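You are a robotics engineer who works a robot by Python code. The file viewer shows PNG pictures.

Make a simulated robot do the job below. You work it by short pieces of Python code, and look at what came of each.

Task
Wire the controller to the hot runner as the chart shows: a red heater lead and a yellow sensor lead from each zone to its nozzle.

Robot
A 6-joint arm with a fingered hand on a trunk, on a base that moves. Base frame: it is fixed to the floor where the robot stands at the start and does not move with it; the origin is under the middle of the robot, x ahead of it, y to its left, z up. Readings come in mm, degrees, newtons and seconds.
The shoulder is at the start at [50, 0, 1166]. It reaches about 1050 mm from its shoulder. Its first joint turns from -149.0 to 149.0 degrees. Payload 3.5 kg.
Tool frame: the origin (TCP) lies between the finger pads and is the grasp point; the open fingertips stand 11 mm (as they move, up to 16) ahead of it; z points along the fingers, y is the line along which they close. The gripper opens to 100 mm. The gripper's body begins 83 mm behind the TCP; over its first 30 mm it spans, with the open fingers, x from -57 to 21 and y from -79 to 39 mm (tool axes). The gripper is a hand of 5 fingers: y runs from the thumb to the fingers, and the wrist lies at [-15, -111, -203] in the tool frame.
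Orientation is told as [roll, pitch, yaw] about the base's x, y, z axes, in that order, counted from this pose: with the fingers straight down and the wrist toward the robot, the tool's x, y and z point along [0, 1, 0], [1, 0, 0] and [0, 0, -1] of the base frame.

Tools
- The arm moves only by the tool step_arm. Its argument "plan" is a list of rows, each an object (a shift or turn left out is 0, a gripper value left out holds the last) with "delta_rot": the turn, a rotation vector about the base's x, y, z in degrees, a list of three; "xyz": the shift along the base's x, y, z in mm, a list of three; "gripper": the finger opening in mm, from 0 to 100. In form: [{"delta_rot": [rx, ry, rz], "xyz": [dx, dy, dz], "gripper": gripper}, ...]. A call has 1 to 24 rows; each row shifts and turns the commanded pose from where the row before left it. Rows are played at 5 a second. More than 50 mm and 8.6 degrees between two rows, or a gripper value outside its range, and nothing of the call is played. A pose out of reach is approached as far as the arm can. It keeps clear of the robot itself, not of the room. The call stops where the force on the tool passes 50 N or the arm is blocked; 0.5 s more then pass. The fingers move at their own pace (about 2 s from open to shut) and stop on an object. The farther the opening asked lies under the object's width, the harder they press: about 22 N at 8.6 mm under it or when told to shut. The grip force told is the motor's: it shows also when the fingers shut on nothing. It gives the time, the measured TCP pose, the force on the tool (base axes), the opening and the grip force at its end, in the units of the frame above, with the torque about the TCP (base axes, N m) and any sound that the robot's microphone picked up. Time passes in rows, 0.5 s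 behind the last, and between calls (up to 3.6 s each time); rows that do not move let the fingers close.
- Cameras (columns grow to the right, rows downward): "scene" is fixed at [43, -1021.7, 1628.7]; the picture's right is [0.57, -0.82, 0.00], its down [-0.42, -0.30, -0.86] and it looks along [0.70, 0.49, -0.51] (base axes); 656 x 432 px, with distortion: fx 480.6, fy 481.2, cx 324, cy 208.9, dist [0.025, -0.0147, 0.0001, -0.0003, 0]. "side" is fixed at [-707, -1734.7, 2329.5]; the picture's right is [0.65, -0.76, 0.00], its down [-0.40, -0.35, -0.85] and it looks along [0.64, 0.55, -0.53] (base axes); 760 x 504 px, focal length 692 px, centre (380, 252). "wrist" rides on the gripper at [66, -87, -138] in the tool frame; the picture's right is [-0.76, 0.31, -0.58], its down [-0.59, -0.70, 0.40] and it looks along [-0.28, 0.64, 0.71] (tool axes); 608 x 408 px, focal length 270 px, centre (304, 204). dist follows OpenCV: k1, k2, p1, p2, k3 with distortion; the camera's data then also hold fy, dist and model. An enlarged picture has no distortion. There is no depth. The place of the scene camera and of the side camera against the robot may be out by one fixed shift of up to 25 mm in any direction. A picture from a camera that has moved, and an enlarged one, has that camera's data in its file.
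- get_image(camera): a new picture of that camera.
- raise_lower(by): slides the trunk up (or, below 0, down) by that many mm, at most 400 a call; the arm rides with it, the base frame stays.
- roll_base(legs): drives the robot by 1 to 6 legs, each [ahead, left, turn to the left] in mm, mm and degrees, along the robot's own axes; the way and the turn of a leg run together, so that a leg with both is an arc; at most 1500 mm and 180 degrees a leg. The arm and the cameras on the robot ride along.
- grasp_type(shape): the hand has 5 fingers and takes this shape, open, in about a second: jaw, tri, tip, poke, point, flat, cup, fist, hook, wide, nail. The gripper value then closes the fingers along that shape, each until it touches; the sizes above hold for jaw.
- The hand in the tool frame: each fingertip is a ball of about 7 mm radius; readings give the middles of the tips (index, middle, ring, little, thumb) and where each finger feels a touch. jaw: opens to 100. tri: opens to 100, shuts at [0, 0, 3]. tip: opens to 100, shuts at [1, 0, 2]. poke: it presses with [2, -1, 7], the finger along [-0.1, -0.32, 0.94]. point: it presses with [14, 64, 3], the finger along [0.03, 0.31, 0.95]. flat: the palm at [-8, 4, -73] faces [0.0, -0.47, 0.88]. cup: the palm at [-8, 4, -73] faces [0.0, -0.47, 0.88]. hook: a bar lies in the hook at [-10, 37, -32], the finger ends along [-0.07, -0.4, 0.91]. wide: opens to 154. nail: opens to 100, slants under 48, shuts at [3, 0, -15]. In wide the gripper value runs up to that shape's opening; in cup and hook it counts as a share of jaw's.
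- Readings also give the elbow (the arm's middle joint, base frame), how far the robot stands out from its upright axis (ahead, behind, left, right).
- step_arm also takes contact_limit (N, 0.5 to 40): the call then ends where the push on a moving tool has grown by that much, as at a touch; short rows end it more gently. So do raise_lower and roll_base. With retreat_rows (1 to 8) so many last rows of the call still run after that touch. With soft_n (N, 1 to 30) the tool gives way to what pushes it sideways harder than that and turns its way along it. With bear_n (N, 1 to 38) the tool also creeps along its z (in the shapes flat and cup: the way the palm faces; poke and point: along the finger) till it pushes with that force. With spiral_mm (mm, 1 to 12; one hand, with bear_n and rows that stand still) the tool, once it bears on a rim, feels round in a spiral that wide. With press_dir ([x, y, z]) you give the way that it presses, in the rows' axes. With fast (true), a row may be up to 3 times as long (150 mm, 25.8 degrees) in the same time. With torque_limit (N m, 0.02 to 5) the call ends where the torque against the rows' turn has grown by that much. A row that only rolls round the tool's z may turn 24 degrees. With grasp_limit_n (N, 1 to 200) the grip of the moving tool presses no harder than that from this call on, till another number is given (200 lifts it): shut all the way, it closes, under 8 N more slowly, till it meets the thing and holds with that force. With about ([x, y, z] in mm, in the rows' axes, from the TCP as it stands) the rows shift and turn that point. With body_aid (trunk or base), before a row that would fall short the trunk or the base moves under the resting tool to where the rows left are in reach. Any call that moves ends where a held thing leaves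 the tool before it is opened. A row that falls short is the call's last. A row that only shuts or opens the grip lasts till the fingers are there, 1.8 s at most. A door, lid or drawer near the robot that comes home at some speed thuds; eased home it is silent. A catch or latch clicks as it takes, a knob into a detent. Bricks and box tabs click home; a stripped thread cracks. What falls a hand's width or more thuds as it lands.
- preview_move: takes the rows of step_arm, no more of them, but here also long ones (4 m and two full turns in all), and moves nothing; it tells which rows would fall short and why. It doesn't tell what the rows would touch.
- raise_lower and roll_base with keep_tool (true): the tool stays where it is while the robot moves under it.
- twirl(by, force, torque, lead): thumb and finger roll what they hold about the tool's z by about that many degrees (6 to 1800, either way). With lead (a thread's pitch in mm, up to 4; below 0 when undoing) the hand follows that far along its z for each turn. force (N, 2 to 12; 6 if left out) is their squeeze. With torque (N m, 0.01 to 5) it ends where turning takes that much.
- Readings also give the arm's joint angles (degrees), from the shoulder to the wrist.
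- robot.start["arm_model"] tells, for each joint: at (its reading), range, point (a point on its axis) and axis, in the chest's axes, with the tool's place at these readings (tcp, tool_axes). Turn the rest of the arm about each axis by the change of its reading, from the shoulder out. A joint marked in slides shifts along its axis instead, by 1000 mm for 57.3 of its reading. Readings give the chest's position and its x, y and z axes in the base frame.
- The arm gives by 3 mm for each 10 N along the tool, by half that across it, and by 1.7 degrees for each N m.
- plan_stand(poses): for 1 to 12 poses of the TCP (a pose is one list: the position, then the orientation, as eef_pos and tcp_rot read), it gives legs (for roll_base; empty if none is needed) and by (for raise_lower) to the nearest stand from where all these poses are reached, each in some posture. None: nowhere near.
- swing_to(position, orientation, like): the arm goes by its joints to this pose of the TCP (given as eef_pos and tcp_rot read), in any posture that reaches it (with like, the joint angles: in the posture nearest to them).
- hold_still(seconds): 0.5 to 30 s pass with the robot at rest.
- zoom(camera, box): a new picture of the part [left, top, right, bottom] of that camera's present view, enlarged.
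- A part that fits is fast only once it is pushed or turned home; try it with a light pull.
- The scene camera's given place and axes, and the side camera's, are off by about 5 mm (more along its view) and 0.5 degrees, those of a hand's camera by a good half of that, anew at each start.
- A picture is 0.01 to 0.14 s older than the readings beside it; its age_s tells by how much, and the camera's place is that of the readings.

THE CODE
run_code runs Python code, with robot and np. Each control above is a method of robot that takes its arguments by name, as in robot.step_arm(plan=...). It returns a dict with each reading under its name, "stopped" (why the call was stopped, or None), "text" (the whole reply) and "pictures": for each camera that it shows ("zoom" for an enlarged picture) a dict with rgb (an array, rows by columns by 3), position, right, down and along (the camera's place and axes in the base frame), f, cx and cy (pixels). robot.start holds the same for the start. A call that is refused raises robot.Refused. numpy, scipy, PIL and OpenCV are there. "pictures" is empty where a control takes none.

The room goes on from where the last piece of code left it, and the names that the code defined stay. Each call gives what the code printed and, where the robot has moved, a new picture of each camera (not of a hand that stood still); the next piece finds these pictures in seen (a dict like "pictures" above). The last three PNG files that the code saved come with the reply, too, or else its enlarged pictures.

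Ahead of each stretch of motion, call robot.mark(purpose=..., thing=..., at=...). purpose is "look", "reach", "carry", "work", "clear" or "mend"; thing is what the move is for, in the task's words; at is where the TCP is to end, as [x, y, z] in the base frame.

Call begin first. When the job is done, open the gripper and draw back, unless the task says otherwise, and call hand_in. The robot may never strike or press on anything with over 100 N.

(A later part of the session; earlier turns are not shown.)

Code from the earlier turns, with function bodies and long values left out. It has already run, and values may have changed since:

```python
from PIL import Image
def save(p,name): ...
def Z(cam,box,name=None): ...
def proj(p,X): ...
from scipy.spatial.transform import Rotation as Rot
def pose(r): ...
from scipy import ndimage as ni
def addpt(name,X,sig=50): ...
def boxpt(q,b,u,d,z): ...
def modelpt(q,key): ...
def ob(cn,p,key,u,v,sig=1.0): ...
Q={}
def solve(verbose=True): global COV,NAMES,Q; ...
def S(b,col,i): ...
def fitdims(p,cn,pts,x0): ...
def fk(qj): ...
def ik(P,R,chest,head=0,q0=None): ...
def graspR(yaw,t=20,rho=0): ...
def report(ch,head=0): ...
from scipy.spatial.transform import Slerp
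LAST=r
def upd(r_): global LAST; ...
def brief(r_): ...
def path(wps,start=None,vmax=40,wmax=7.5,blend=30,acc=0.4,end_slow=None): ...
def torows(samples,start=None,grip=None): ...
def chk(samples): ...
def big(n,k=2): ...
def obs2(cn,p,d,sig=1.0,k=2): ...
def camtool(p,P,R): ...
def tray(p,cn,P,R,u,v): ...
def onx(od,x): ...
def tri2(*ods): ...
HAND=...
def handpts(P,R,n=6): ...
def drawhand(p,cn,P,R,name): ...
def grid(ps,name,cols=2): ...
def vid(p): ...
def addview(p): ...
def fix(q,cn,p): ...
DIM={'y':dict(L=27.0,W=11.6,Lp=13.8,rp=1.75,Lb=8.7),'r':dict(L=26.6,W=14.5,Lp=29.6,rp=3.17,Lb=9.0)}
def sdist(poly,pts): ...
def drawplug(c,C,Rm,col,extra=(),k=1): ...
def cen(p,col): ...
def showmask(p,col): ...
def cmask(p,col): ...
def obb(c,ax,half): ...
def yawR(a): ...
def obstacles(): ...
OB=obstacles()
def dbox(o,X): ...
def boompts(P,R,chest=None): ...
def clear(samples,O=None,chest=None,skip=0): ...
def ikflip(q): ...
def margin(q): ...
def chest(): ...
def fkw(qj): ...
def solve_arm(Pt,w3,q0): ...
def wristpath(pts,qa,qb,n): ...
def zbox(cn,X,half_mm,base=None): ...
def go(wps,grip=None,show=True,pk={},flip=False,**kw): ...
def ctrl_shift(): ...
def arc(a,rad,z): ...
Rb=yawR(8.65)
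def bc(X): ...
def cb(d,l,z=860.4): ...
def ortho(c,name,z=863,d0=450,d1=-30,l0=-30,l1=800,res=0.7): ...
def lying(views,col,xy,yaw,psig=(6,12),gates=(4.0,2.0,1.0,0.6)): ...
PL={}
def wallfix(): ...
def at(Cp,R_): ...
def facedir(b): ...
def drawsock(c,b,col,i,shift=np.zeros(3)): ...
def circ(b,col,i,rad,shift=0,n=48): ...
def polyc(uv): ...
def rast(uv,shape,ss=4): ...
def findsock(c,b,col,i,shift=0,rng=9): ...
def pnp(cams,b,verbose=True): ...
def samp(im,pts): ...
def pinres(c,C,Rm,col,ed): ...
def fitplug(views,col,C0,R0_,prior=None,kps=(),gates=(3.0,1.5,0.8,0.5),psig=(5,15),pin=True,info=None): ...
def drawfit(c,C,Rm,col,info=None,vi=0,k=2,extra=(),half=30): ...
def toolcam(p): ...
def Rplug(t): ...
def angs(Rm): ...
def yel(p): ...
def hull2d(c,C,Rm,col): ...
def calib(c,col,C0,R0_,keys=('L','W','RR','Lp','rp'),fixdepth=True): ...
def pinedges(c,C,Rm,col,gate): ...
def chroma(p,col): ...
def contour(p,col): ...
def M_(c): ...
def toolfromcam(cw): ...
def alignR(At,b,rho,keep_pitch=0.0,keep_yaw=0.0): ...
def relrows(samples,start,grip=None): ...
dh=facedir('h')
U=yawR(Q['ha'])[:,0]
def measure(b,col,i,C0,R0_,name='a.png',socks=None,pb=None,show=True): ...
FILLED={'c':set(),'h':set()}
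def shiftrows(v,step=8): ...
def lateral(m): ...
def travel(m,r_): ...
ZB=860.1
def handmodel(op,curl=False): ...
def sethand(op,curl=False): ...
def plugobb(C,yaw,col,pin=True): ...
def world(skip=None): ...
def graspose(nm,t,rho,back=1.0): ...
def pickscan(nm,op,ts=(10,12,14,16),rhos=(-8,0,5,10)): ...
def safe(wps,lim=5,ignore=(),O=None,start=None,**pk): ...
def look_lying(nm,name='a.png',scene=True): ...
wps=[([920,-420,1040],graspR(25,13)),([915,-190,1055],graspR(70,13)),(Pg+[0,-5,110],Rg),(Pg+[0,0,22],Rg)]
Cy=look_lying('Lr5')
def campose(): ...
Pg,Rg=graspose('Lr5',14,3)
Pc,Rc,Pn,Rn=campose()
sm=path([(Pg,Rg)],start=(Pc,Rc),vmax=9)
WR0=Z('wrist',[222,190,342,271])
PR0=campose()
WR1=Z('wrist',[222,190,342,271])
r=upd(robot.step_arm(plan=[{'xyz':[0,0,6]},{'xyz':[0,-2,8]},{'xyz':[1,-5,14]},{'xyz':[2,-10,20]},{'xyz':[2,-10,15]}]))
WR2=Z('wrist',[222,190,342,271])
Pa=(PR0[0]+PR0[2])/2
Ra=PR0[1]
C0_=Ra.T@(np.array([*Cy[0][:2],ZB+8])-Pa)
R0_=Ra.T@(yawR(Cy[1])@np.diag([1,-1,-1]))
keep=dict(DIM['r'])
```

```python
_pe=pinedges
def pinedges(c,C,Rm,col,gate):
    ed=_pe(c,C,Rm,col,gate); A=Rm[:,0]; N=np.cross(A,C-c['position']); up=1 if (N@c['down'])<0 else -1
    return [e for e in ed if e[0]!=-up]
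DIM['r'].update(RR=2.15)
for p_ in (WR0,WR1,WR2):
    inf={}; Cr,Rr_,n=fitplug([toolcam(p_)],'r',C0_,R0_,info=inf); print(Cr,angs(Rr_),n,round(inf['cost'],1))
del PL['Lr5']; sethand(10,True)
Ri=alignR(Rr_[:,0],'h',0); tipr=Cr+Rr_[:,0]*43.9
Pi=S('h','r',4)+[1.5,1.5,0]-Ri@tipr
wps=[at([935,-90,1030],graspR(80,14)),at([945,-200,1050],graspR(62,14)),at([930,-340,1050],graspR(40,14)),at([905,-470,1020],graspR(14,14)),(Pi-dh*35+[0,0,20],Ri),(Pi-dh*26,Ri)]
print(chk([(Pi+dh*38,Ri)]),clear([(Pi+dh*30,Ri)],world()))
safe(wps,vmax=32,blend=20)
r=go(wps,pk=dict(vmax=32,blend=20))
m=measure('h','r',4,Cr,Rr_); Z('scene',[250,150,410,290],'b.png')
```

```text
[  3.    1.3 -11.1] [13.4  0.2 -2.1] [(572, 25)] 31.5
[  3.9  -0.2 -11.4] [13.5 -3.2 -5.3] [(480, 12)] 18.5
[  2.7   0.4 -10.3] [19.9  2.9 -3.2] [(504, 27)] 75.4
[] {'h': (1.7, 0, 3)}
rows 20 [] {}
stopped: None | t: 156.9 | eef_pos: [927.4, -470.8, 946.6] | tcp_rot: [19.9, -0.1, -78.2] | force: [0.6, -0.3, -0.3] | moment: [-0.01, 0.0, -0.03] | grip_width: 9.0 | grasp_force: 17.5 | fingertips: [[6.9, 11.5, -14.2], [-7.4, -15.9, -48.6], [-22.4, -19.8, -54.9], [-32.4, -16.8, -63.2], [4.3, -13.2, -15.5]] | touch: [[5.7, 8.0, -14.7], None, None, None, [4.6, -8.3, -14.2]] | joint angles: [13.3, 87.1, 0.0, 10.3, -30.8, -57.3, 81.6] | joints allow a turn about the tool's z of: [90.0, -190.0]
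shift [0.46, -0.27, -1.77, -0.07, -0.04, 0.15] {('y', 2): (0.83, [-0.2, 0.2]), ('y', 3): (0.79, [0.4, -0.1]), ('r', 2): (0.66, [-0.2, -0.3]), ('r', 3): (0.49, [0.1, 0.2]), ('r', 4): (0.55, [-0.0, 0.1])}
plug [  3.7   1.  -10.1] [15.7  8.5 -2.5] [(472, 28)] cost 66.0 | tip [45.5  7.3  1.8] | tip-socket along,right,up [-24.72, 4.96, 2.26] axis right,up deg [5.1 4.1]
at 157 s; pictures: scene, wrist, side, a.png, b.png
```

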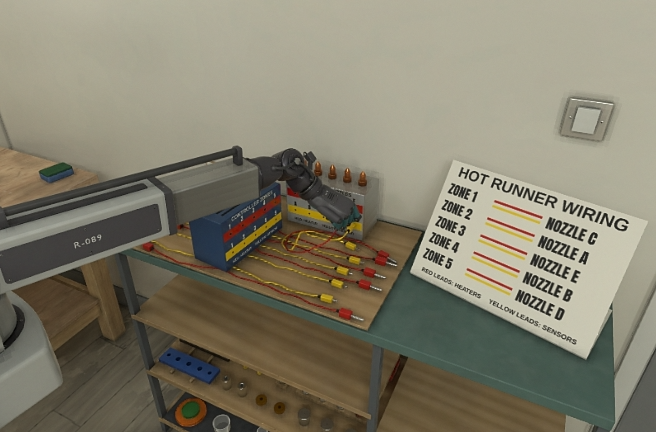

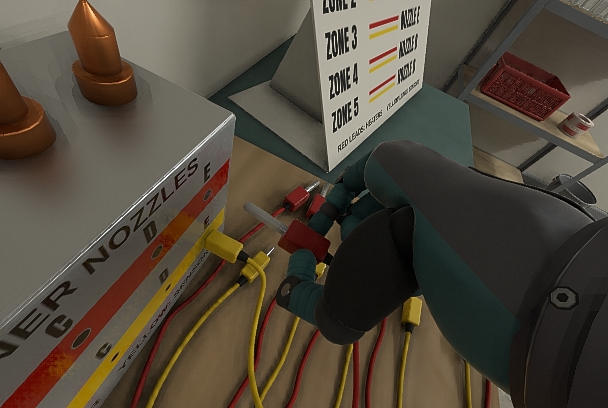

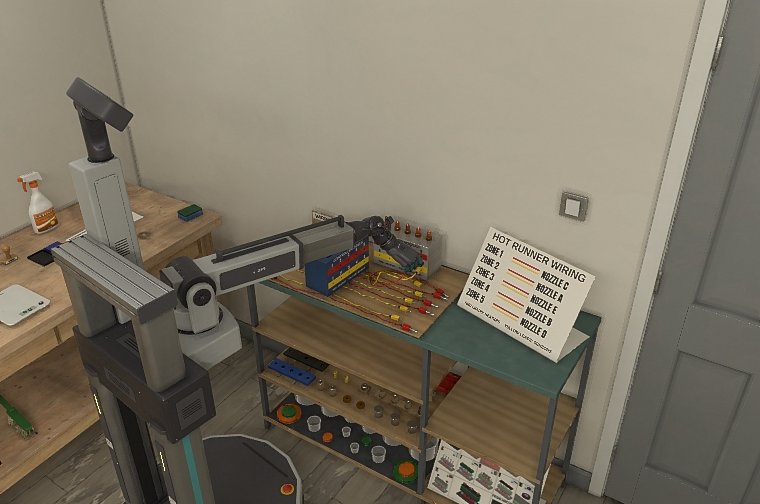

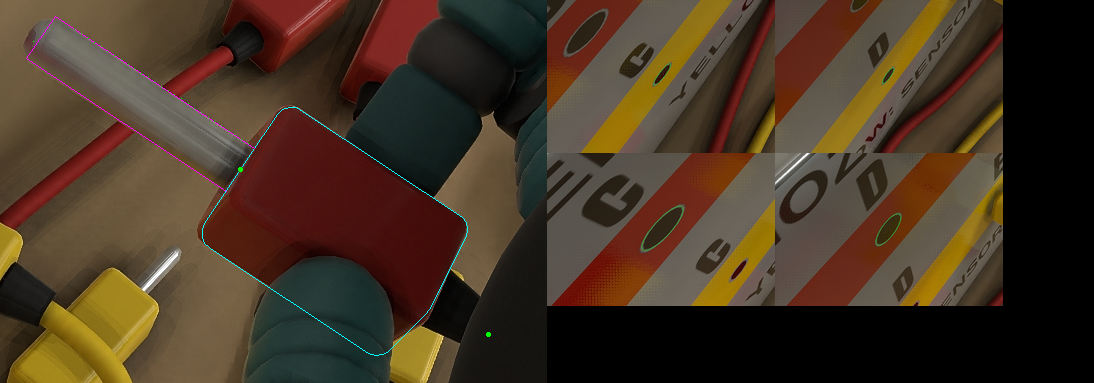

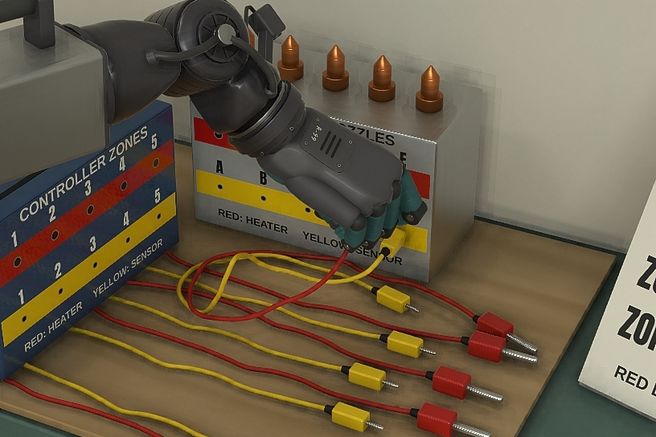

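```python
_fit1=fitplug
def fitmulti(c,col,C0,R0_,offs=(-14,-7,0,7),prior=None,verbose=False):
    res=[]; v=C0-c['position']; v/=np.linalg.norm(v); ax=np.cross(v,R0_[:,0]); ax/=np.linalg.norm(ax)
    # first a plain fit, to centre the model
    C0,R0_,_=_fit1([c],col,C0,R0_,prior=prior,gates=(4,2.5,1.5))
    for o_ in offs:
        inf={}; C,Rm,n=_fit1([c],col,C0,Rot.from_rotvec(ax*np.radians(-o_)).as_matrix()@R0_,prior=prior,info=inf,gates=(1.5,0.8,0.5,0.4))
        res.append((inf['cost']-0.3*n[0][0]-0.5*n[0][1],C,Rm,n,inf))
        if verbose: print(o_,C,angs(Rm),n,round(inf['cost'],1))
    return min(res,key=lambda t:t[0])[1:]
a=Z('wrist',[226,186,346,266]); ca=toolcam(a)
C,Rm,n,inf=fitmulti(ca,'r',m['C'],m['Rm'],verbose=True); o1=drawfit(ca,C,Rm,'r',inf,k=2,half=34)
C_,R_,n,inf=fitmulti(toolcam(WR2),'r',Cr,Rr_); print('after lift',C_,angs(R_),n,inf['cost'])
# the seated yellow plug, in the frame that the sockets give
Tf,_=pnp(m['cams'],'h'); Cy0=Tf(S('h','y',4))-dh*14
cy=fix(Q,'wrist',zbox('wrist',Cy0,20)); Ry0=yawR(Q['ha']+90)
best=None
for ro in (-20,0,10,25):
    inf={}; C_,R_,n=_fit1([cy],'y',Cy0,Ry0@Rot.from_euler('x',ro,degrees=True).as_matrix(),pin=False,info=inf,prior=lambda C,Rm:np.cross(Rm[:,0],dh)/0.01)
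    e=C_-Cy0; print(ro,'seated plug off by along,right,up',np.round([e@dh,e@U,e[2]],2),n,round(inf['cost'],1),np.degrees(np.arctan2(R_[2,1],R_[2,2])).round(1))
    if best is None or n[0][0]-3*inf['cost']>best[0]: best=(n[0][0]-3*inf['cost'],C_,R_)
grid([o1,drawfit(cy,best[1],best[2],'y',k=2,half=24)],'a.png')
```

```text
-14 [ 3.7  1.1 -9.9] [15.7  8.5 -2.2] [(447, 28)] 62.0
-7 [ 3.7  1.1 -9.9] [15.7  8.5 -2.2] [(448, 28)] 62.6
0 [  3.8   1.  -10. ] [15.7  8.5 -2.5] [(450, 28)] 64.6
7 [ 3.7  1.2 -9.9] [15.7  8.5 -2.2] [(451, 28)] 64.1
after lift [  3.5  -0.1 -11.1] [14.2 -1.2 -4.7] [(442, 32)] 19.793111792795656
shift [0.46, -0.27, -1.77, -0.07, -0.04, 0.15] {('y', 2): (0.83, [-0.2, 0.2]), ('y', 3): (0.79, [0.4, -0.1]), ('r', 2): (0.66, [-0.2, -0.3]), ('r', 3): (0.49, [0.1, 0.2]), ('r', 4): (0.55, [-0.0, 0.1])}
-20 seated plug off by along,right,up [-1.7 -6.9 14.2] [(444, 0)] 25.2 -6.0
0 seated plug off by along,right,up [-1.7 -6.9 14.2] [(444, 0)] 24.9 -6.0
10 seated plug off by along,right,up [-1.1 -1.5  2.4] [(411, 0)] 9.2 7.3
25 seated plug off by along,right,up [-0.4 -0.3 -0.1] [(396, 0)] 22.1 28.1
at 157 s; pictures: none, as the robot has not moved
```

View /workdir/runs/start0/a.png

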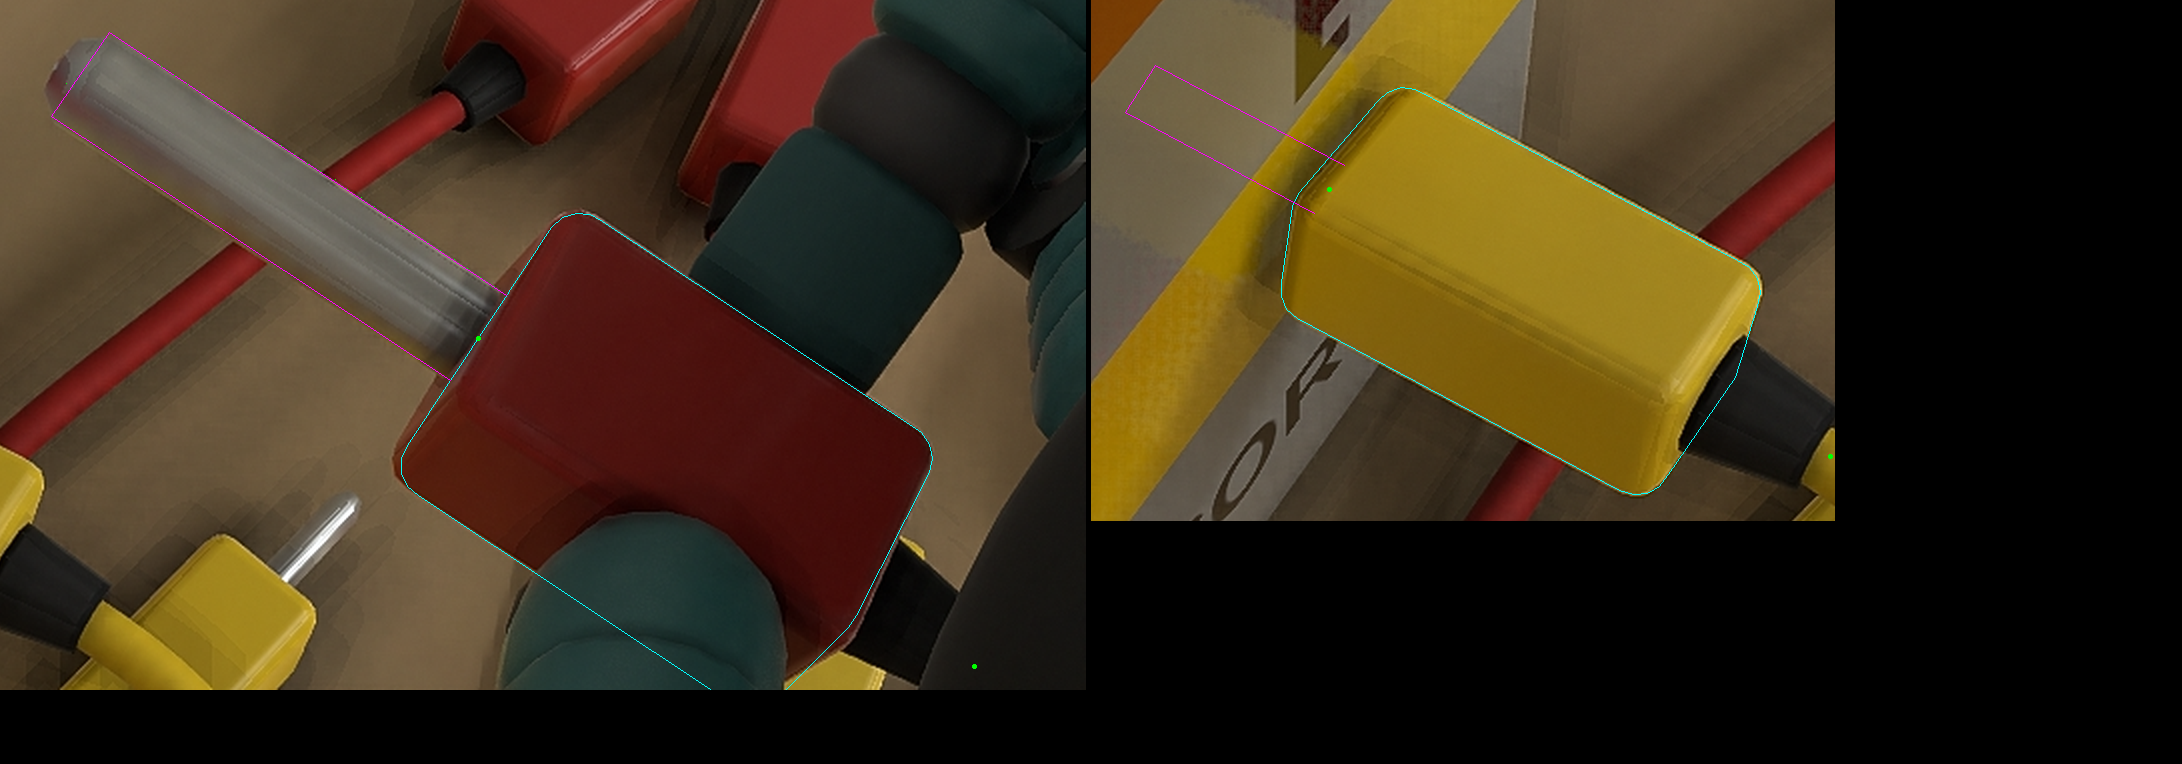

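```python
def cmask(p,col):
    im=np.asarray(p['rgb']).astype(float); im=ni.gaussian_filter(im,(0.7,0.7,0)); R_,G_,B_=im[...,0],im[...,1],im[...,2]
    if col=='y': return ((G_-B_)/(G_+B_+1e-6)>(0.385 if p['rgb'].shape[0]==408 else 0.45))&(G_/(R_+1e-6)>0.62)&(R_>G_*0.98)&(R_>40)
    return ((R_-G_)/(R_+G_+1e-6)>(0.25 if p['rgb'].shape[0]==408 else 0.3))&(R_>35)
def pinedges(c,C,Rm,col,gate):
    d=DIM[col]; im=ni.gaussian_filter(np.asarray(c['rgb']).astype(float),(0.7,0.7,0)); A=Rm[:,0]; out=[]
    ppm=c['f']/((C+A*20-c['position'])@c['along']); ch=lambda x:x/(x.sum(-1,keepdims=True)+1e-6)*250
    def scan(p0,n,g):
        ts=np.arange(g,-g-3,-0.25); pr=samp(im,p0+ts[:,None]*n); ref=samp(im,p0+np.array([g+0.5,g+1.5])[:,None]*n).mean(0)
        if (ref.max()-ref.min())/ref.max()<0.2: return None      # grey surround: no telling
        dd=np.linalg.norm(ch(pr)-ch(ref),axis=-1); k=np.argmax(dd>7)
        if dd[k]<=7 or k==0: return None
        top=dd[k:k+10].max()
        if top<10: return None
        k=np.argmax(dd>top/2); return p0+ts[k]*n
    N=np.cross(A,C-c['position']); N/=np.linalg.norm(N); sg=1 if (N@c['down'])<0 else -1
    for s_ in np.arange(2.0,d['Lp']-2.5,0.5 if col=='y' else 0.8):
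        X=C+A*(d['L']/2+s_); p0=proj(c,X+sg*N*d['rp']); n=proj(c,X+sg*N*(d['rp']+0.1))-p0; n/=np.linalg.norm(n); e=scan(p0,n,max(gate*ppm,4.0))
        if e is not None: out.append((sg,s_,e))
    X=C+A*(d['L']/2+d['Lp'])
    for o_ in (-0.1,0,0.1,0.2,0.3):
        p0=proj(c,X+N*sg*o_*d['rp']); n=proj(c,X+A+N*sg*o_*d['rp'])-p0; n/=np.linalg.norm(n); e=scan(p0,n,max(gate*1.6,1.3)*ppm)
        if e is not None: out.append((0,sg*o_,e))
    return out
C,Rm,n,inf=fitmulti(ca,'r',m['C'],m['Rm'],verbose=True); o1=drawfit(ca,C,Rm,'r',inf,k=1.5,half=36)
print('tip',C+Rm[:,0]*43.9)
for p_ in (WR0,WR1,WR2):
    C_,R_,n,inf=fitmulti(toolcam(p_),'r',C0_,R0_); print(C_,angs(R_),n,round(inf['cost'],1))
keep=dict(DIM['r']); calib(toolcam(WR0),'r',C0_,R0_,keys=('L','W','RR','Lp')); DIM['r'].update(keep)
Image.fromarray(o1).save('fit.png')
```

```text
-14 [  4.7   0.3 -11.1] [10.5  4.5 -5.2] [(452, 37)] 24.7
-7 [  4.7   0.3 -11.1] [10.5  4.5 -5.2] [(452, 37)] 24.5
0 [  4.7   0.3 -11.1] [10.5  4.5 -5.2] [(452, 37)] 24.5
7 [  4.7   0.3 -11.1] [10.5  4.5 -5.2] [(452, 37)] 24.7
tip [47.7  3.7 -3.1]
[  3.3   0.8 -11.7] [13.6  0.3 -2.7] [(582, 37)] 29.8
[  4.2  -0.7 -12.1] [14.  -2.8 -6. ] [(489, 35)] 22.9
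[  3.8  -0.5 -11.6] [13.9 -1.4 -5.3] [(489, 37)] 17.7
{'L': 27.8, 'W': 15.87, 'RR': 2.08, 'Lp': 29.35} [  3.8   0.2 -12.6] [13.8  0.4 -3.1] 585 37 0.52
at 157 s; pictures: fit.png
```

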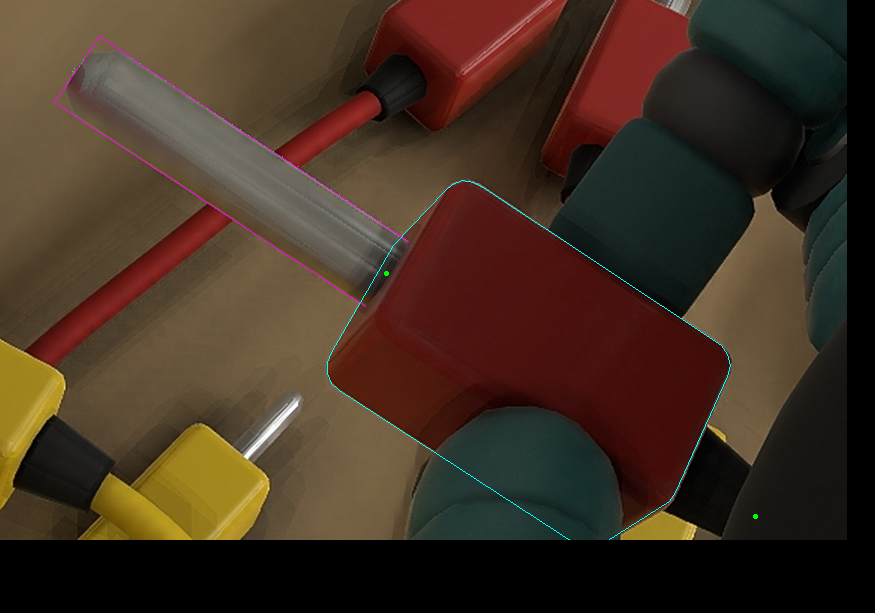

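```python
DIM['r'].update(L=27.87,W=15.92,RR=2.1,Lp=29.5)
def measure(b,col,i,C0,R0_,name='fit.png',socks=None,show=True,verbose=False):
    w0=robot.get_image(camera='wrist')['pictures']['wrist']; c0=fix(Q,'wrist',w0); ks=[]
    for cc in 'yr':
        for j in range(5):
            X=S(b,cc,j); zz=(X-c0['position'])@c0['along']; u,v=proj(c0,X)
            if zz>45 and 12<u<330 and 12<v<396 and ((cc,j) not in FILLED[b]) and (socks is None or (cc,j) in socks): ks.append((cc,j))
    cams={k:fix(Q,'wrist',zbox('wrist',S(b,*k),12,w0)) for k in ks}
    Tf,obs=pnp(cams,b)
    d=DIM[col]; Lt=d['L']/2+d['Lp']; ct=toolcam(w0); mid=C0+R0_[:,0]*(Lt-d['L']/2-6)/2
    u,v=proj(ct,mid); hw=53 if col=='y' else 68; hh=int(round(hw*408/608))
    a=Z('wrist',[int(u)-hw,int(v)-hh,int(u)+hw,int(v)+hh]); ca=toolcam(a)
    C,Rm,n,inf=fitmulti(ca,col,C0,R0_,offs=(-10,0,8),verbose=verbose); tip=C+Rm[:,0]*Lt
    Pc,Rc=toolfromcam(c0); sock=Tf(S(b,col,i)); dd=facedir(b); U=yawR(Q[b+'a'])[:,0]; e=Pc+Rc@tip-sock; A=Rc@Rm[:,0]
    print('plug',C,angs(Rm),n,'cost',round(inf['cost'],1),'| tip',tip,'| tip-socket along,right,up',np.round([e@dd,e@U,e[2]],2).tolist(),'axis right,up deg',np.degrees([A@U,A[2]]))
    if show:
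        o1=drawfit(ca,C,Rm,col,inf,k=1,half=26 if col=='y' else 36)
        sk=[drawsock(cams[k],b,*k,shift=Tf(S(b,*k))-S(b,*k)) for k in obs][:4]
        th=[np.array(Image.fromarray(x).resize((228,153),Image.LANCZOS)) for x in sk]
        while len(th)<4: th.append(np.zeros((153,228,3),np.uint8))
        grid([o1,np.vstack([np.hstack(th[:2]),np.hstack(th[2:])])],name)
    return dict(P=Pc,R=Rc,C=C,Rm=Rm,tip=tip,sock=sock,obs=obs,cams=cams,w0=w0,e=e,A=A,b=b,col=col,i=i,n=n,cost=inf['cost'],P0=np.array(LAST['eef_pos']))
def align(m,rho,stand,keep=0.5,lim=-1):
    b=m['b']; dd=facedir(b); Ri=alignR(m['Rm'][:,0],b,rho,keep_pitch=keep); Pi=m['sock']-Ri@m['tip']; Lp=DIM[m['col']]['Lp']
    bad=chk([(Pi+dd*(Lp+8),Ri)]); cl={k:v for k,v in clear([(Pi+dd*x,Ri) for x in (-stand,0,Lp+1)],world()).items() if v[0]<8}; print('seated',bad,cl); assert not bad
    tip0=m['P']+m['R']@m['tip']; tip1=m['sock']-dd*stand; sl=Slerp([0,1],Rot.from_matrix([m['R'],Ri]))
    n=int(max(2,np.ceil(np.linalg.norm(tip1-tip0)/7),np.ceil(np.degrees(Rot.from_matrix(Ri@m['R'].T).magnitude())/3.5)))
    sm=[]
    for k in range(1,n+2):
        t=min(k/n,1); Rk=sl(t).as_matrix(); lat=(tip1-tip0)-dd*((tip1-tip0)@dd)
        sm.append((tip0+lat*t+dd*((tip1-tip0)@dd)*k/(n+1)-Rk@m['tip'],Rk))
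    r_=upd(robot.step_arm(plan=torows(sm,start=(m['P'],m['R'])))); print(r_['eef_pos'],r_['tcp_rot'],r_['force'],r_['stopped']); assert not r_['stopped']
m=measure('h','r',4,C,Rm,show=False)
align(m,3,10)
m=measure('h','r',4,m['C'],m['Rm'])
```

```text
shift [0.44, -0.2, -1.76, -0.09, -0.05, 0.14] {('y', 2): (0.83, [-0.1, -0.1]), ('y', 3): (0.8, [0.1, 0.4]), ('r', 2): (0.66, [-0.2, -0.3]), ('r', 3): (0.49, [0.2, 0.1]), ('r', 4): (0.55, [0.1, -0.0])}
plug [  4.9  -0.1 -11.7] [10.5  4.5 -5.5] [(390, 37)] cost 20.0 | tip [47.5  3.2 -3.7] | tip-socket along,right,up [-24.97, 0.91, 8.11] axis right,up deg [1.3 9.4]
seated [] {'h': (2.7, 2, 3)}
[940.7, -469.1, 945.0] [11.5, 3.0, -77.1] [0.5, 0.4, -0.6] None
shift [1.45, 1.77, -0.05, -0.01, -0.04, 0.13] {('y', 2): (0.71, [0.1, -0.3]), ('y', 3): (0.7, [-0.0, 0.6]), ('r', 2): (0.55, [-0.4, 0.0]), ('r', 3): (0.29, [0.5, -0.2]), ('r', 4): (0.21, [-0.1, 0.1])}
plug [  4.4   0.2 -11.2] [15.8  8.2 -3.2] [(429, 32)] cost 61.2 | tip [45.8  6.1  0.7] | tip-socket along,right,up [-10.6, 3.49, -5.31] axis right,up deg [ 3.6 -4.9]
at 158 s; pictures: scene, wrist, side, fit.png
```

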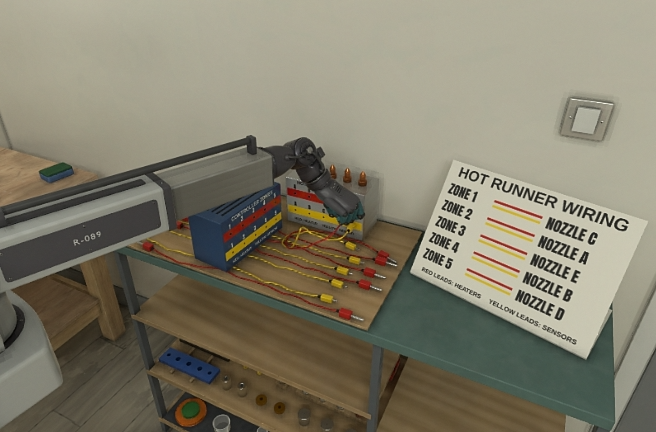

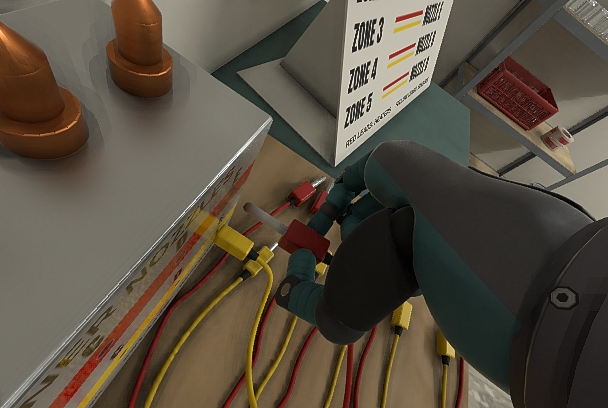

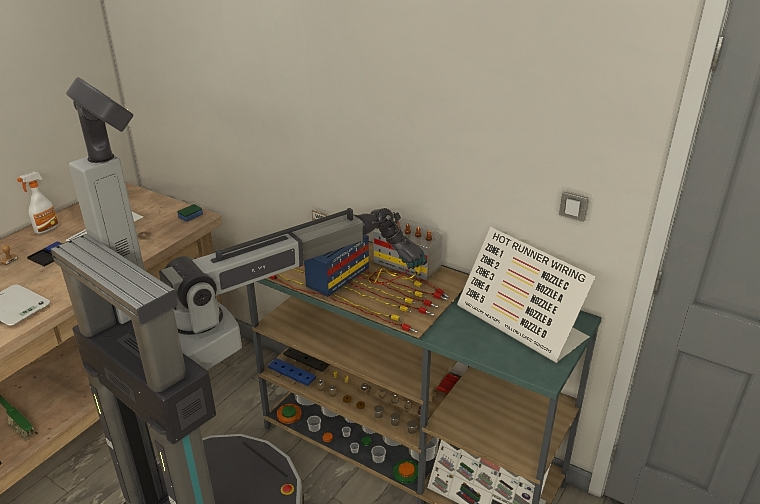

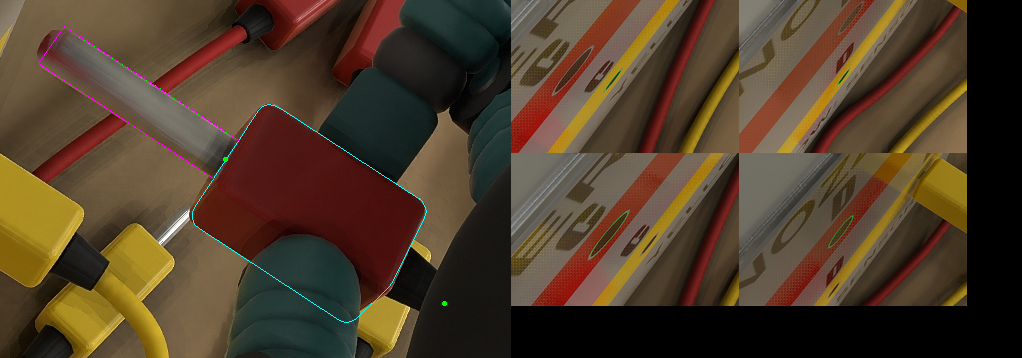

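```python
import inspect
names=[k for k,v in globals().items() if callable(v) and getattr(v,'__module__',None) in (None,'__main__',__name__) and hasattr(v,'__code__')]
a=robot.get_image(camera='scene')['pictures']['scene']; save(a,'a.png') if False else Image.fromarray(np.asarray(a['rgb'])).save('a.png')
b=robot.get_image(camera='wrist')['pictures']['wrist']; Image.fromarray(np.asarray(b['rgb'])).save('b.png')
c=robot.get_image(camera='side')['pictures']['side']; Image.fromarray(np.asarray(c['rgb'])).save('c.png')
```

```text
at 158 s; pictures: a.png, b.png, c.png
```

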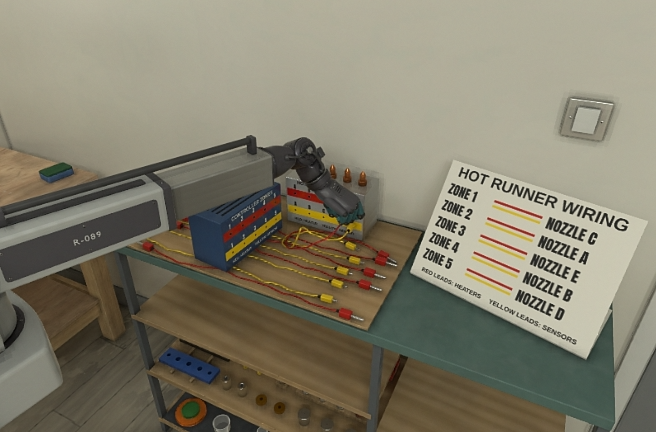

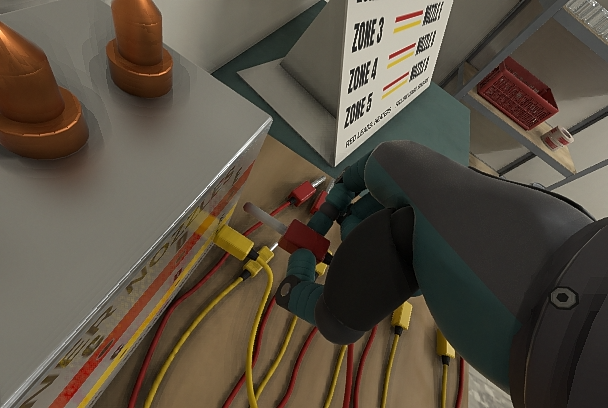

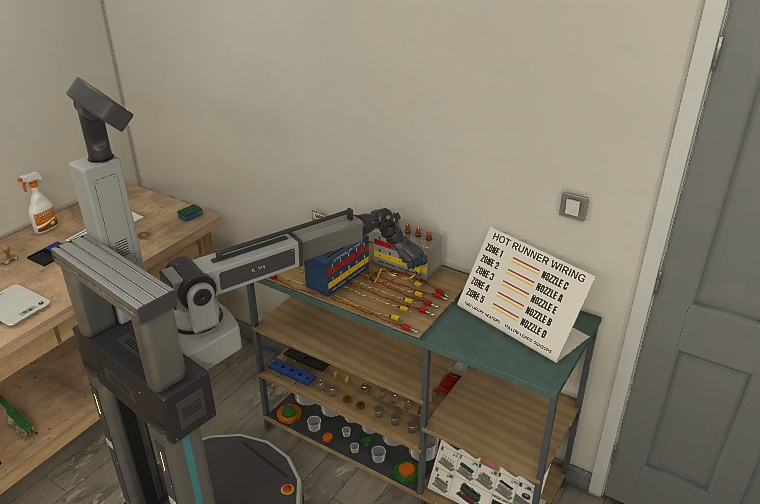

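```python
Cg=np.array([4.9,-0.1,-11.7]); 
def Rang(p,y,r):
    x=np.array([np.cos(np.radians(p))*np.cos(np.radians(y)),np.cos(np.radians(p))*np.sin(np.radians(y)),np.sin(np.radians(p))])
    yv=np.cross([0,0,1],x); yv/=np.linalg.norm(yv); zv=np.cross(x,yv); R_=np.array([x,yv,zv]).T
    return R_@Rot.from_euler('x',r,degrees=True).as_matrix()
Rg=Rang(10.5,4.5,-5.5); print(angs(Rg))
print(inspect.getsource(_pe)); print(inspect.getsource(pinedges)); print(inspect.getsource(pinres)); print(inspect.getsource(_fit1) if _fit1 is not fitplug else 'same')
tipg=Cg+Rg[:,0]*(DIM['r']['L']/2+DIM['r']['Lp']); e=m['P']+m['R']@tipg-m['sock']; dd=facedir('h'); U=yawR(Q['ha'])[:,0]
print(tipg,[e@dd,e@U,e[2]], m['P0'],LAST['eef_pos'])
A=m['R']@Rg[:,0]; print(np.degrees([A@U,A[2]]))
```

```text
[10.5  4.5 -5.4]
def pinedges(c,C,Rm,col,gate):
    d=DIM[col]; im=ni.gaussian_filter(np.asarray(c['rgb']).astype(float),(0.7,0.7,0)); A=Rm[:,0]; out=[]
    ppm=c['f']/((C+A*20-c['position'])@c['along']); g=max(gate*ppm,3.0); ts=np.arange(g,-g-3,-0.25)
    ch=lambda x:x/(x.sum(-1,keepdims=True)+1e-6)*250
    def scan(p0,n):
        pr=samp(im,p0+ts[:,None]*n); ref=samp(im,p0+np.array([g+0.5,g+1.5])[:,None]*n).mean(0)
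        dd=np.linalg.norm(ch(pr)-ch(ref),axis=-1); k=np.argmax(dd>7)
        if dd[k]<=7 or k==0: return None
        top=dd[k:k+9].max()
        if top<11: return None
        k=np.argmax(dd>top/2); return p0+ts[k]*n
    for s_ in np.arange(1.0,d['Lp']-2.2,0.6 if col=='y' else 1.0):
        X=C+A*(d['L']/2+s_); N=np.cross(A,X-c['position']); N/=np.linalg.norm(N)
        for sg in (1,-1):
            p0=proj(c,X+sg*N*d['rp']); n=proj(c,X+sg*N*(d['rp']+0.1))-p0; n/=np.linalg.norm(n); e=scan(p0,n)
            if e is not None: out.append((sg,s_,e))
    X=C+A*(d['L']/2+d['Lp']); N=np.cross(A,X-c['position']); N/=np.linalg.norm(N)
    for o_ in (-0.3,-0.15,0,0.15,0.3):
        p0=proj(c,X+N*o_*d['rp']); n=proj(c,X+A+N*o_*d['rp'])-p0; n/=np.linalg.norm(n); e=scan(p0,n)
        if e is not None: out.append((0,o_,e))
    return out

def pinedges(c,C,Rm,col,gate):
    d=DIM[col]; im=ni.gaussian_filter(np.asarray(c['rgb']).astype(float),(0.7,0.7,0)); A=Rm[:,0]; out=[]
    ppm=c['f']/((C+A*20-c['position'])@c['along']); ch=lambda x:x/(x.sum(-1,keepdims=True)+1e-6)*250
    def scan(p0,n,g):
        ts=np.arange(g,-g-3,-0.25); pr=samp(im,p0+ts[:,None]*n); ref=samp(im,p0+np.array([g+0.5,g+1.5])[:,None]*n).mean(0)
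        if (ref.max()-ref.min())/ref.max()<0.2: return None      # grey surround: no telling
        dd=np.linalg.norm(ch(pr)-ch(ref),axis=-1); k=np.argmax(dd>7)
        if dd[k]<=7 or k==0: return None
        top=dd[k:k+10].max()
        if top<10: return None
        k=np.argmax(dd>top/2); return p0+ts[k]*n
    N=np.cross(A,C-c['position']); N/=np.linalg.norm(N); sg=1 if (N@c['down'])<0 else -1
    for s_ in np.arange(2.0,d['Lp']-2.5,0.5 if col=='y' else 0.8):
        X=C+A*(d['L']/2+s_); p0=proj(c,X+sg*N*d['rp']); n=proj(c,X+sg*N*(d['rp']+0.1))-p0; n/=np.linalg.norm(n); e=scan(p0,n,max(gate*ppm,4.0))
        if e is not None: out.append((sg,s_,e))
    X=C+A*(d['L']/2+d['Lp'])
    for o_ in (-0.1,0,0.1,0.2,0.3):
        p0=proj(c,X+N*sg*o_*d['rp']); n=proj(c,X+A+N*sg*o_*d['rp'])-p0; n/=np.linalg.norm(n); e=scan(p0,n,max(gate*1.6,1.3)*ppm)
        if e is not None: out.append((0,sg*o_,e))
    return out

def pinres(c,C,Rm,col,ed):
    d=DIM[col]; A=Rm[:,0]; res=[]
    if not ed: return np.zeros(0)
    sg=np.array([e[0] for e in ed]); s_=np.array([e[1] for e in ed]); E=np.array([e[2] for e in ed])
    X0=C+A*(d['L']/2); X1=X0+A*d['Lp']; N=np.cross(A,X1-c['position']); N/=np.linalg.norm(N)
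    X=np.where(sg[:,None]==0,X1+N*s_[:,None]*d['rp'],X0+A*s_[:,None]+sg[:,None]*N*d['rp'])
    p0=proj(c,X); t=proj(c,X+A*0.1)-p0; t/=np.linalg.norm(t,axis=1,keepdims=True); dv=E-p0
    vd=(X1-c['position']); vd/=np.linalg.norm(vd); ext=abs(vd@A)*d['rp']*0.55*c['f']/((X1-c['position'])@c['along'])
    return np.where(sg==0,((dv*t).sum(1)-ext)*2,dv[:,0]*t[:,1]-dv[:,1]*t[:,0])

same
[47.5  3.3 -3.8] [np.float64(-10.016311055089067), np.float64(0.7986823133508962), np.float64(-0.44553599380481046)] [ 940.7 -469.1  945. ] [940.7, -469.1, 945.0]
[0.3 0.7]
at 158 s; pictures: none, as the robot has not moved
```

```python
w0=robot.get_image(camera='wrist')['pictures']['wrist']; ct=toolcam(w0); u,v=proj(ct,Cg+Rg[:,0]*12); hw=68; hh=46
a=Z('wrist',[int(u)-hw,int(v)-hh,int(u)+hw,int(v)+hh]); ca=toolcam(a)
inf={}; C2,R2,n=_fit1([ca],'r',Cg,Rg,pin=False,info=inf,gates=(1.0,0.6,0.4)); print(C2,angs(R2),n,inf['cost'], C2+R2[:,0]*43.4)
o=drawfit(ca,Cg,Rg,'r',inf,k=1,half=36)
grid([o,np.asarray(a['rgb'])],'a.png')
```

```text
[  4.9  -0.1 -11.5] [11.5  4.5 -5.1] [(386, 0)] 16.94062737354321 [47.3  3.3 -2.8]
at 158 s; pictures: a.png
```

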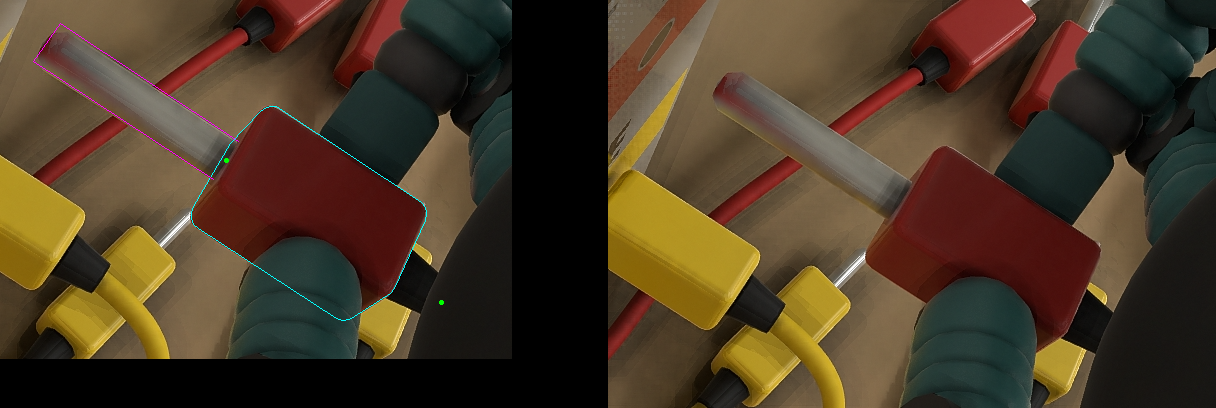

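```python
m.update(C=Cg,Rm=Rg,tip=tipg+[0,0,0.3]); m['e']=m['P']+m['R']@m['tip']-m['sock']
robot.mark(purpose='work',thing='red heater lead into nozzle E socket',at=[float(x) for x in m['P0']+dd*40])
lat=lateral(m); print(lat)
rows=shiftrows(lat+dd*4,4)+shiftrows(dd*8,2)+shiftrows(dd*22,4)
r=upd(robot.step_arm(plan=rows,contact_limit=7)); brief(r); print('depth',travel(m,r))
```

```text
[-0.1  0.8  0.7]
stopped: stopped in row 12: the force on the tool changed by as much as was asked; the commanded pose now lies on the row's line, as far along as the tool got | t: 161.6 | eef_pos: [968.8, -463.4, 948.1] | tcp_rot: [11.4, 3.0, -77.3] | force: [-1.3, -2.7, -0.4] | moment: [0.04, -0.01, -0.04] | grip_width: 8.6 | grasp_force: 18.2 | fingertips: [[4.4, 12.0, -13.9], [-7.4, -15.9, -48.6], [-22.4, -19.8, -54.9], [-32.4, -16.8, -63.2], [4.4, -13.4, -14.6]] | touch: [[3.7, 7.6, -14.3], None, None, None, [2.1, -8.4, -11.8]] | joint angles: [11.9, 88.7, 0.0, 14.1, -28.9, -66.6, 75.9] | joints allow a turn about the tool's z of: [40.0, -140.0] | stopped in row 12: the force on the tool changed by as much as was asked; the commanded pose now lies on the row's line, as far along as the tool got
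depth 18.6821446999922
at 162 s; pictures: scene, wrist, side
```

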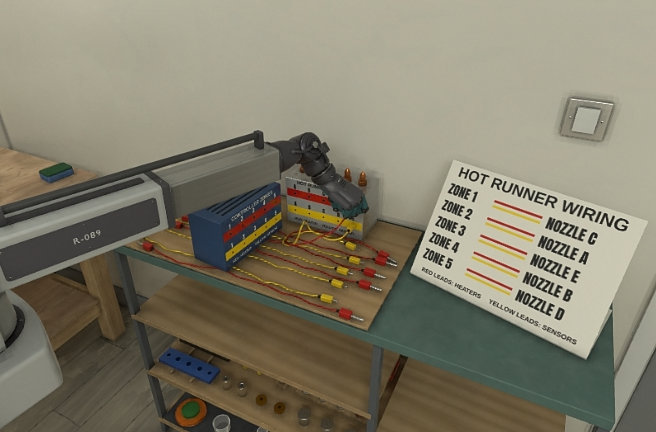

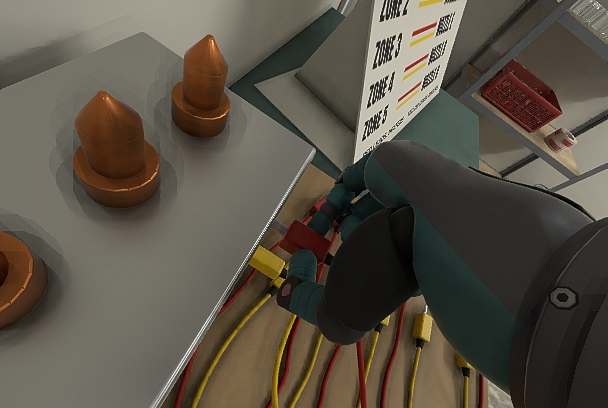

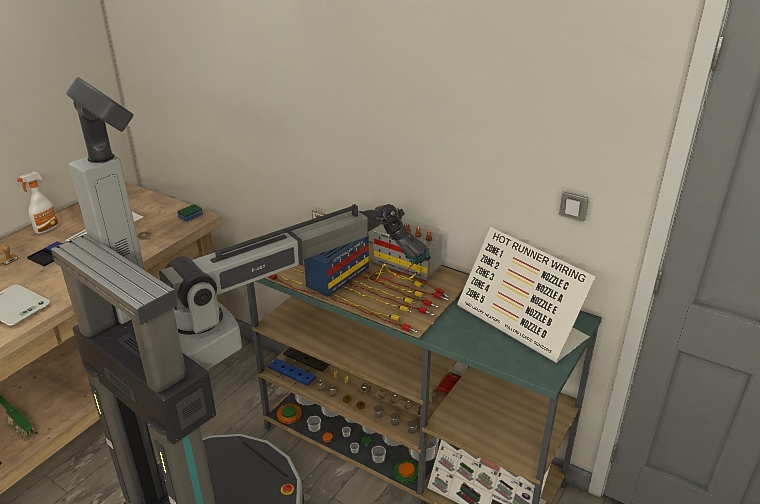

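```python
def inhand(col,C0,R0_,pin=False,name='a.png',show=True):
    w0=robot.get_image(camera='wrist')['pictures']['wrist']; ct=toolcam(w0); u,v=proj(ct,C0+R0_[:,0]*10); hw=68; hh=46
    a=Z('wrist',[int(u)-hw,int(v)-hh,int(u)+hw,int(v)+hh]); ca=toolcam(a)
    inf={}; C2,R2,n=_fit1([ca],col,C0,R0_,pin=pin,info=inf,gates=(2.0,1.0,0.6,0.4)); print('in hand',C2,angs(R2),n,round(inf['cost'],1))
    if show: grid([drawfit(ca,C2,R2,col,inf,k=1,half=36),np.asarray(a['rgb'])],name)
    return C2,R2
C2,R2=inhand('r',Cg,Rg)
Pc,Rc,Pn,Rn=campose(); print(Pc,Pn, (Pc+Rc@C2-m['sock'])@np.array([dd,U,[0,0,1]]).T)
```

```text
in hand [  4.2  -0.5 -12.1] [16.4  7.8 -6.5] [(357, 0)] 37.6
[ 969.6 -464.9  947.8] [ 968.8 -463.4  948.1] [-26.2   0.5   1.2]
at 162 s; pictures: a.png
```

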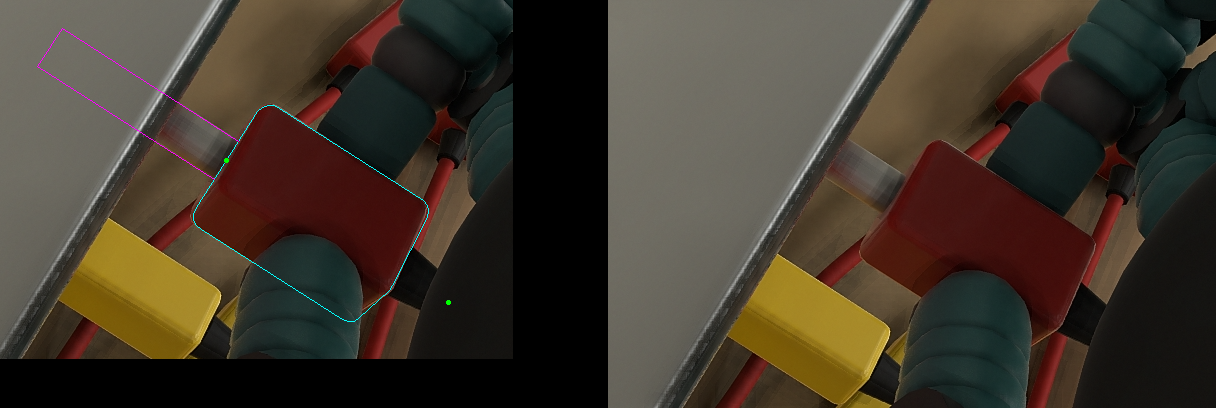

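```python
def pushhome(m,togo,maxf=19):
    dd=facedir(m['b']); F0=np.array(LAST['force'])
    if togo>3:
        r=upd(robot.step_arm(plan=shiftrows(dd*(togo-1.5),3),contact_limit=14)); print('depth',round(travel(m,r),1),r['force'],r.get('heard'),r['stopped'])
        if r.get('heard') and 'snap' in str(r['heard']): return r
    for k in range(5):
        r=upd(robot.step_arm(plan=shiftrows(dd*2,2))); print('depth',round(travel(m,r),1),r['force'],r.get('heard'),r['stopped'])
        if r['stopped'] or (r.get('heard') and 'snap' in str(r['heard'])) or -np.array(r['force'])@dd>maxf: break
    return r
r=pushhome(m,12.3); brief(r)
```

```text
depth 26.3 [-8.5, -2.7, 0.2] None None
depth 28.2 [-9.0, -3.2, -1.0] None None
depth 29.9 [-10.7, -2.7, -2.1] None None
depth 31.4 [-9.1, -3.9, 0.3] snap None
stopped: None | t: 164.9 | eef_pos: [981.4, -461.9, 947.7] | tcp_rot: [11.5, 3.1, -77.5] | force: [-9.1, -3.9, 0.3] | moment: [0.07, -0.14, -0.1] | grip_width: 8.8 | grasp_force: 17.9 | fingertips: [[3.4, 11.7, -13.8], [-7.4, -15.9, -48.6], [-22.4, -19.8, -54.9], [-32.4, -16.8, -63.2], [3.1, -13.1, -14.7]] | touch: [[4.1, 7.2, -14.3], None, None, None, [0.3, -7.7, -13.0]] | joint angles: [11.6, 88.7, 0.0, 14.9, -29.0, -66.8, 76.4] | joints allow a turn about the tool's z of: [40.0, -140.0] | heard: snap
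at 165 s; pictures: scene, wrist, side
```

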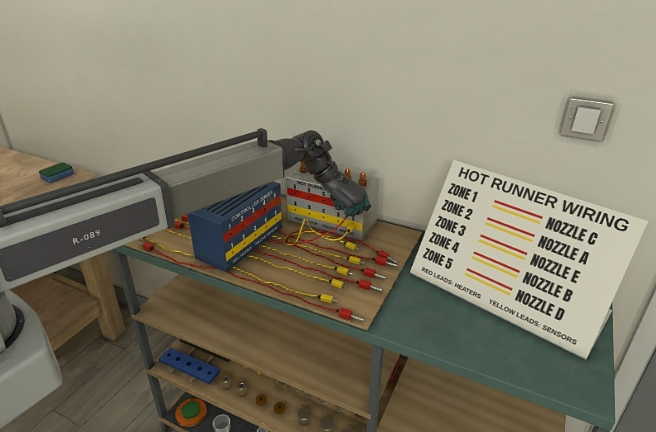

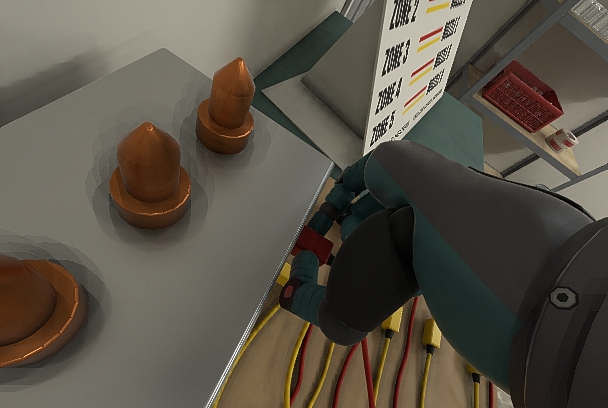

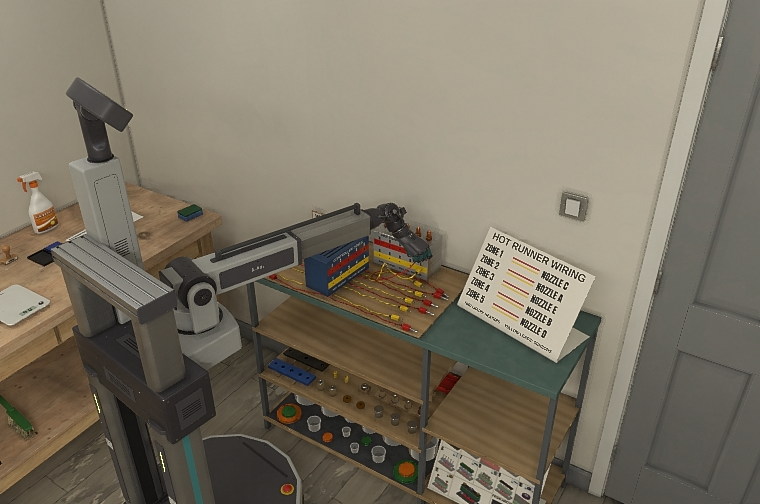

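```python
robot.mark(purpose='work',thing='light pull on the red plug in nozzle E socket',at=[float(x) for x in np.array(LAST['eef_pos'])-dd*6])
r=upd(robot.step_arm(plan=shiftrows(-dd*6.5,2.5)+[{}]*2)); print('depth',round(travel(m,r),1),r['force'],np.array(r['force'])@dd,r.get('heard'),r['fingertips'][0],r['fingertips'][4]); print(r['text'][-400:])
```

```text
depth 29.9 [2.8, -3.0, 0.6] 2.3105242434831164 None [4.1, 11.9, -13.3] [3.4, -13.2, -14.6]
13.0]]
joint angles: [11.6, 88.7, 0.0, 14.8, -29.0, -66.8, 76.1]
elbow: [804.8, -356.8, 1153.4]
joints allow a turn about the tool's z of: [40.0, -140.0]
trunk travel left (down, up): [-661.0, 49.0]
robot x, y, heading: [131.8, -224.8, -0.4]
stands out: [877.0, 351.0, 310.0, 312.0]
chest position: [132.2, -227.4, 1165.7]
chest axes: [[1.0, -0.0002, 0.0001], [0.0002, 1.0, 0.0], [-0.0001, 0.0, 1.0]]
at 166 s; pictures: scene, wrist, side
```

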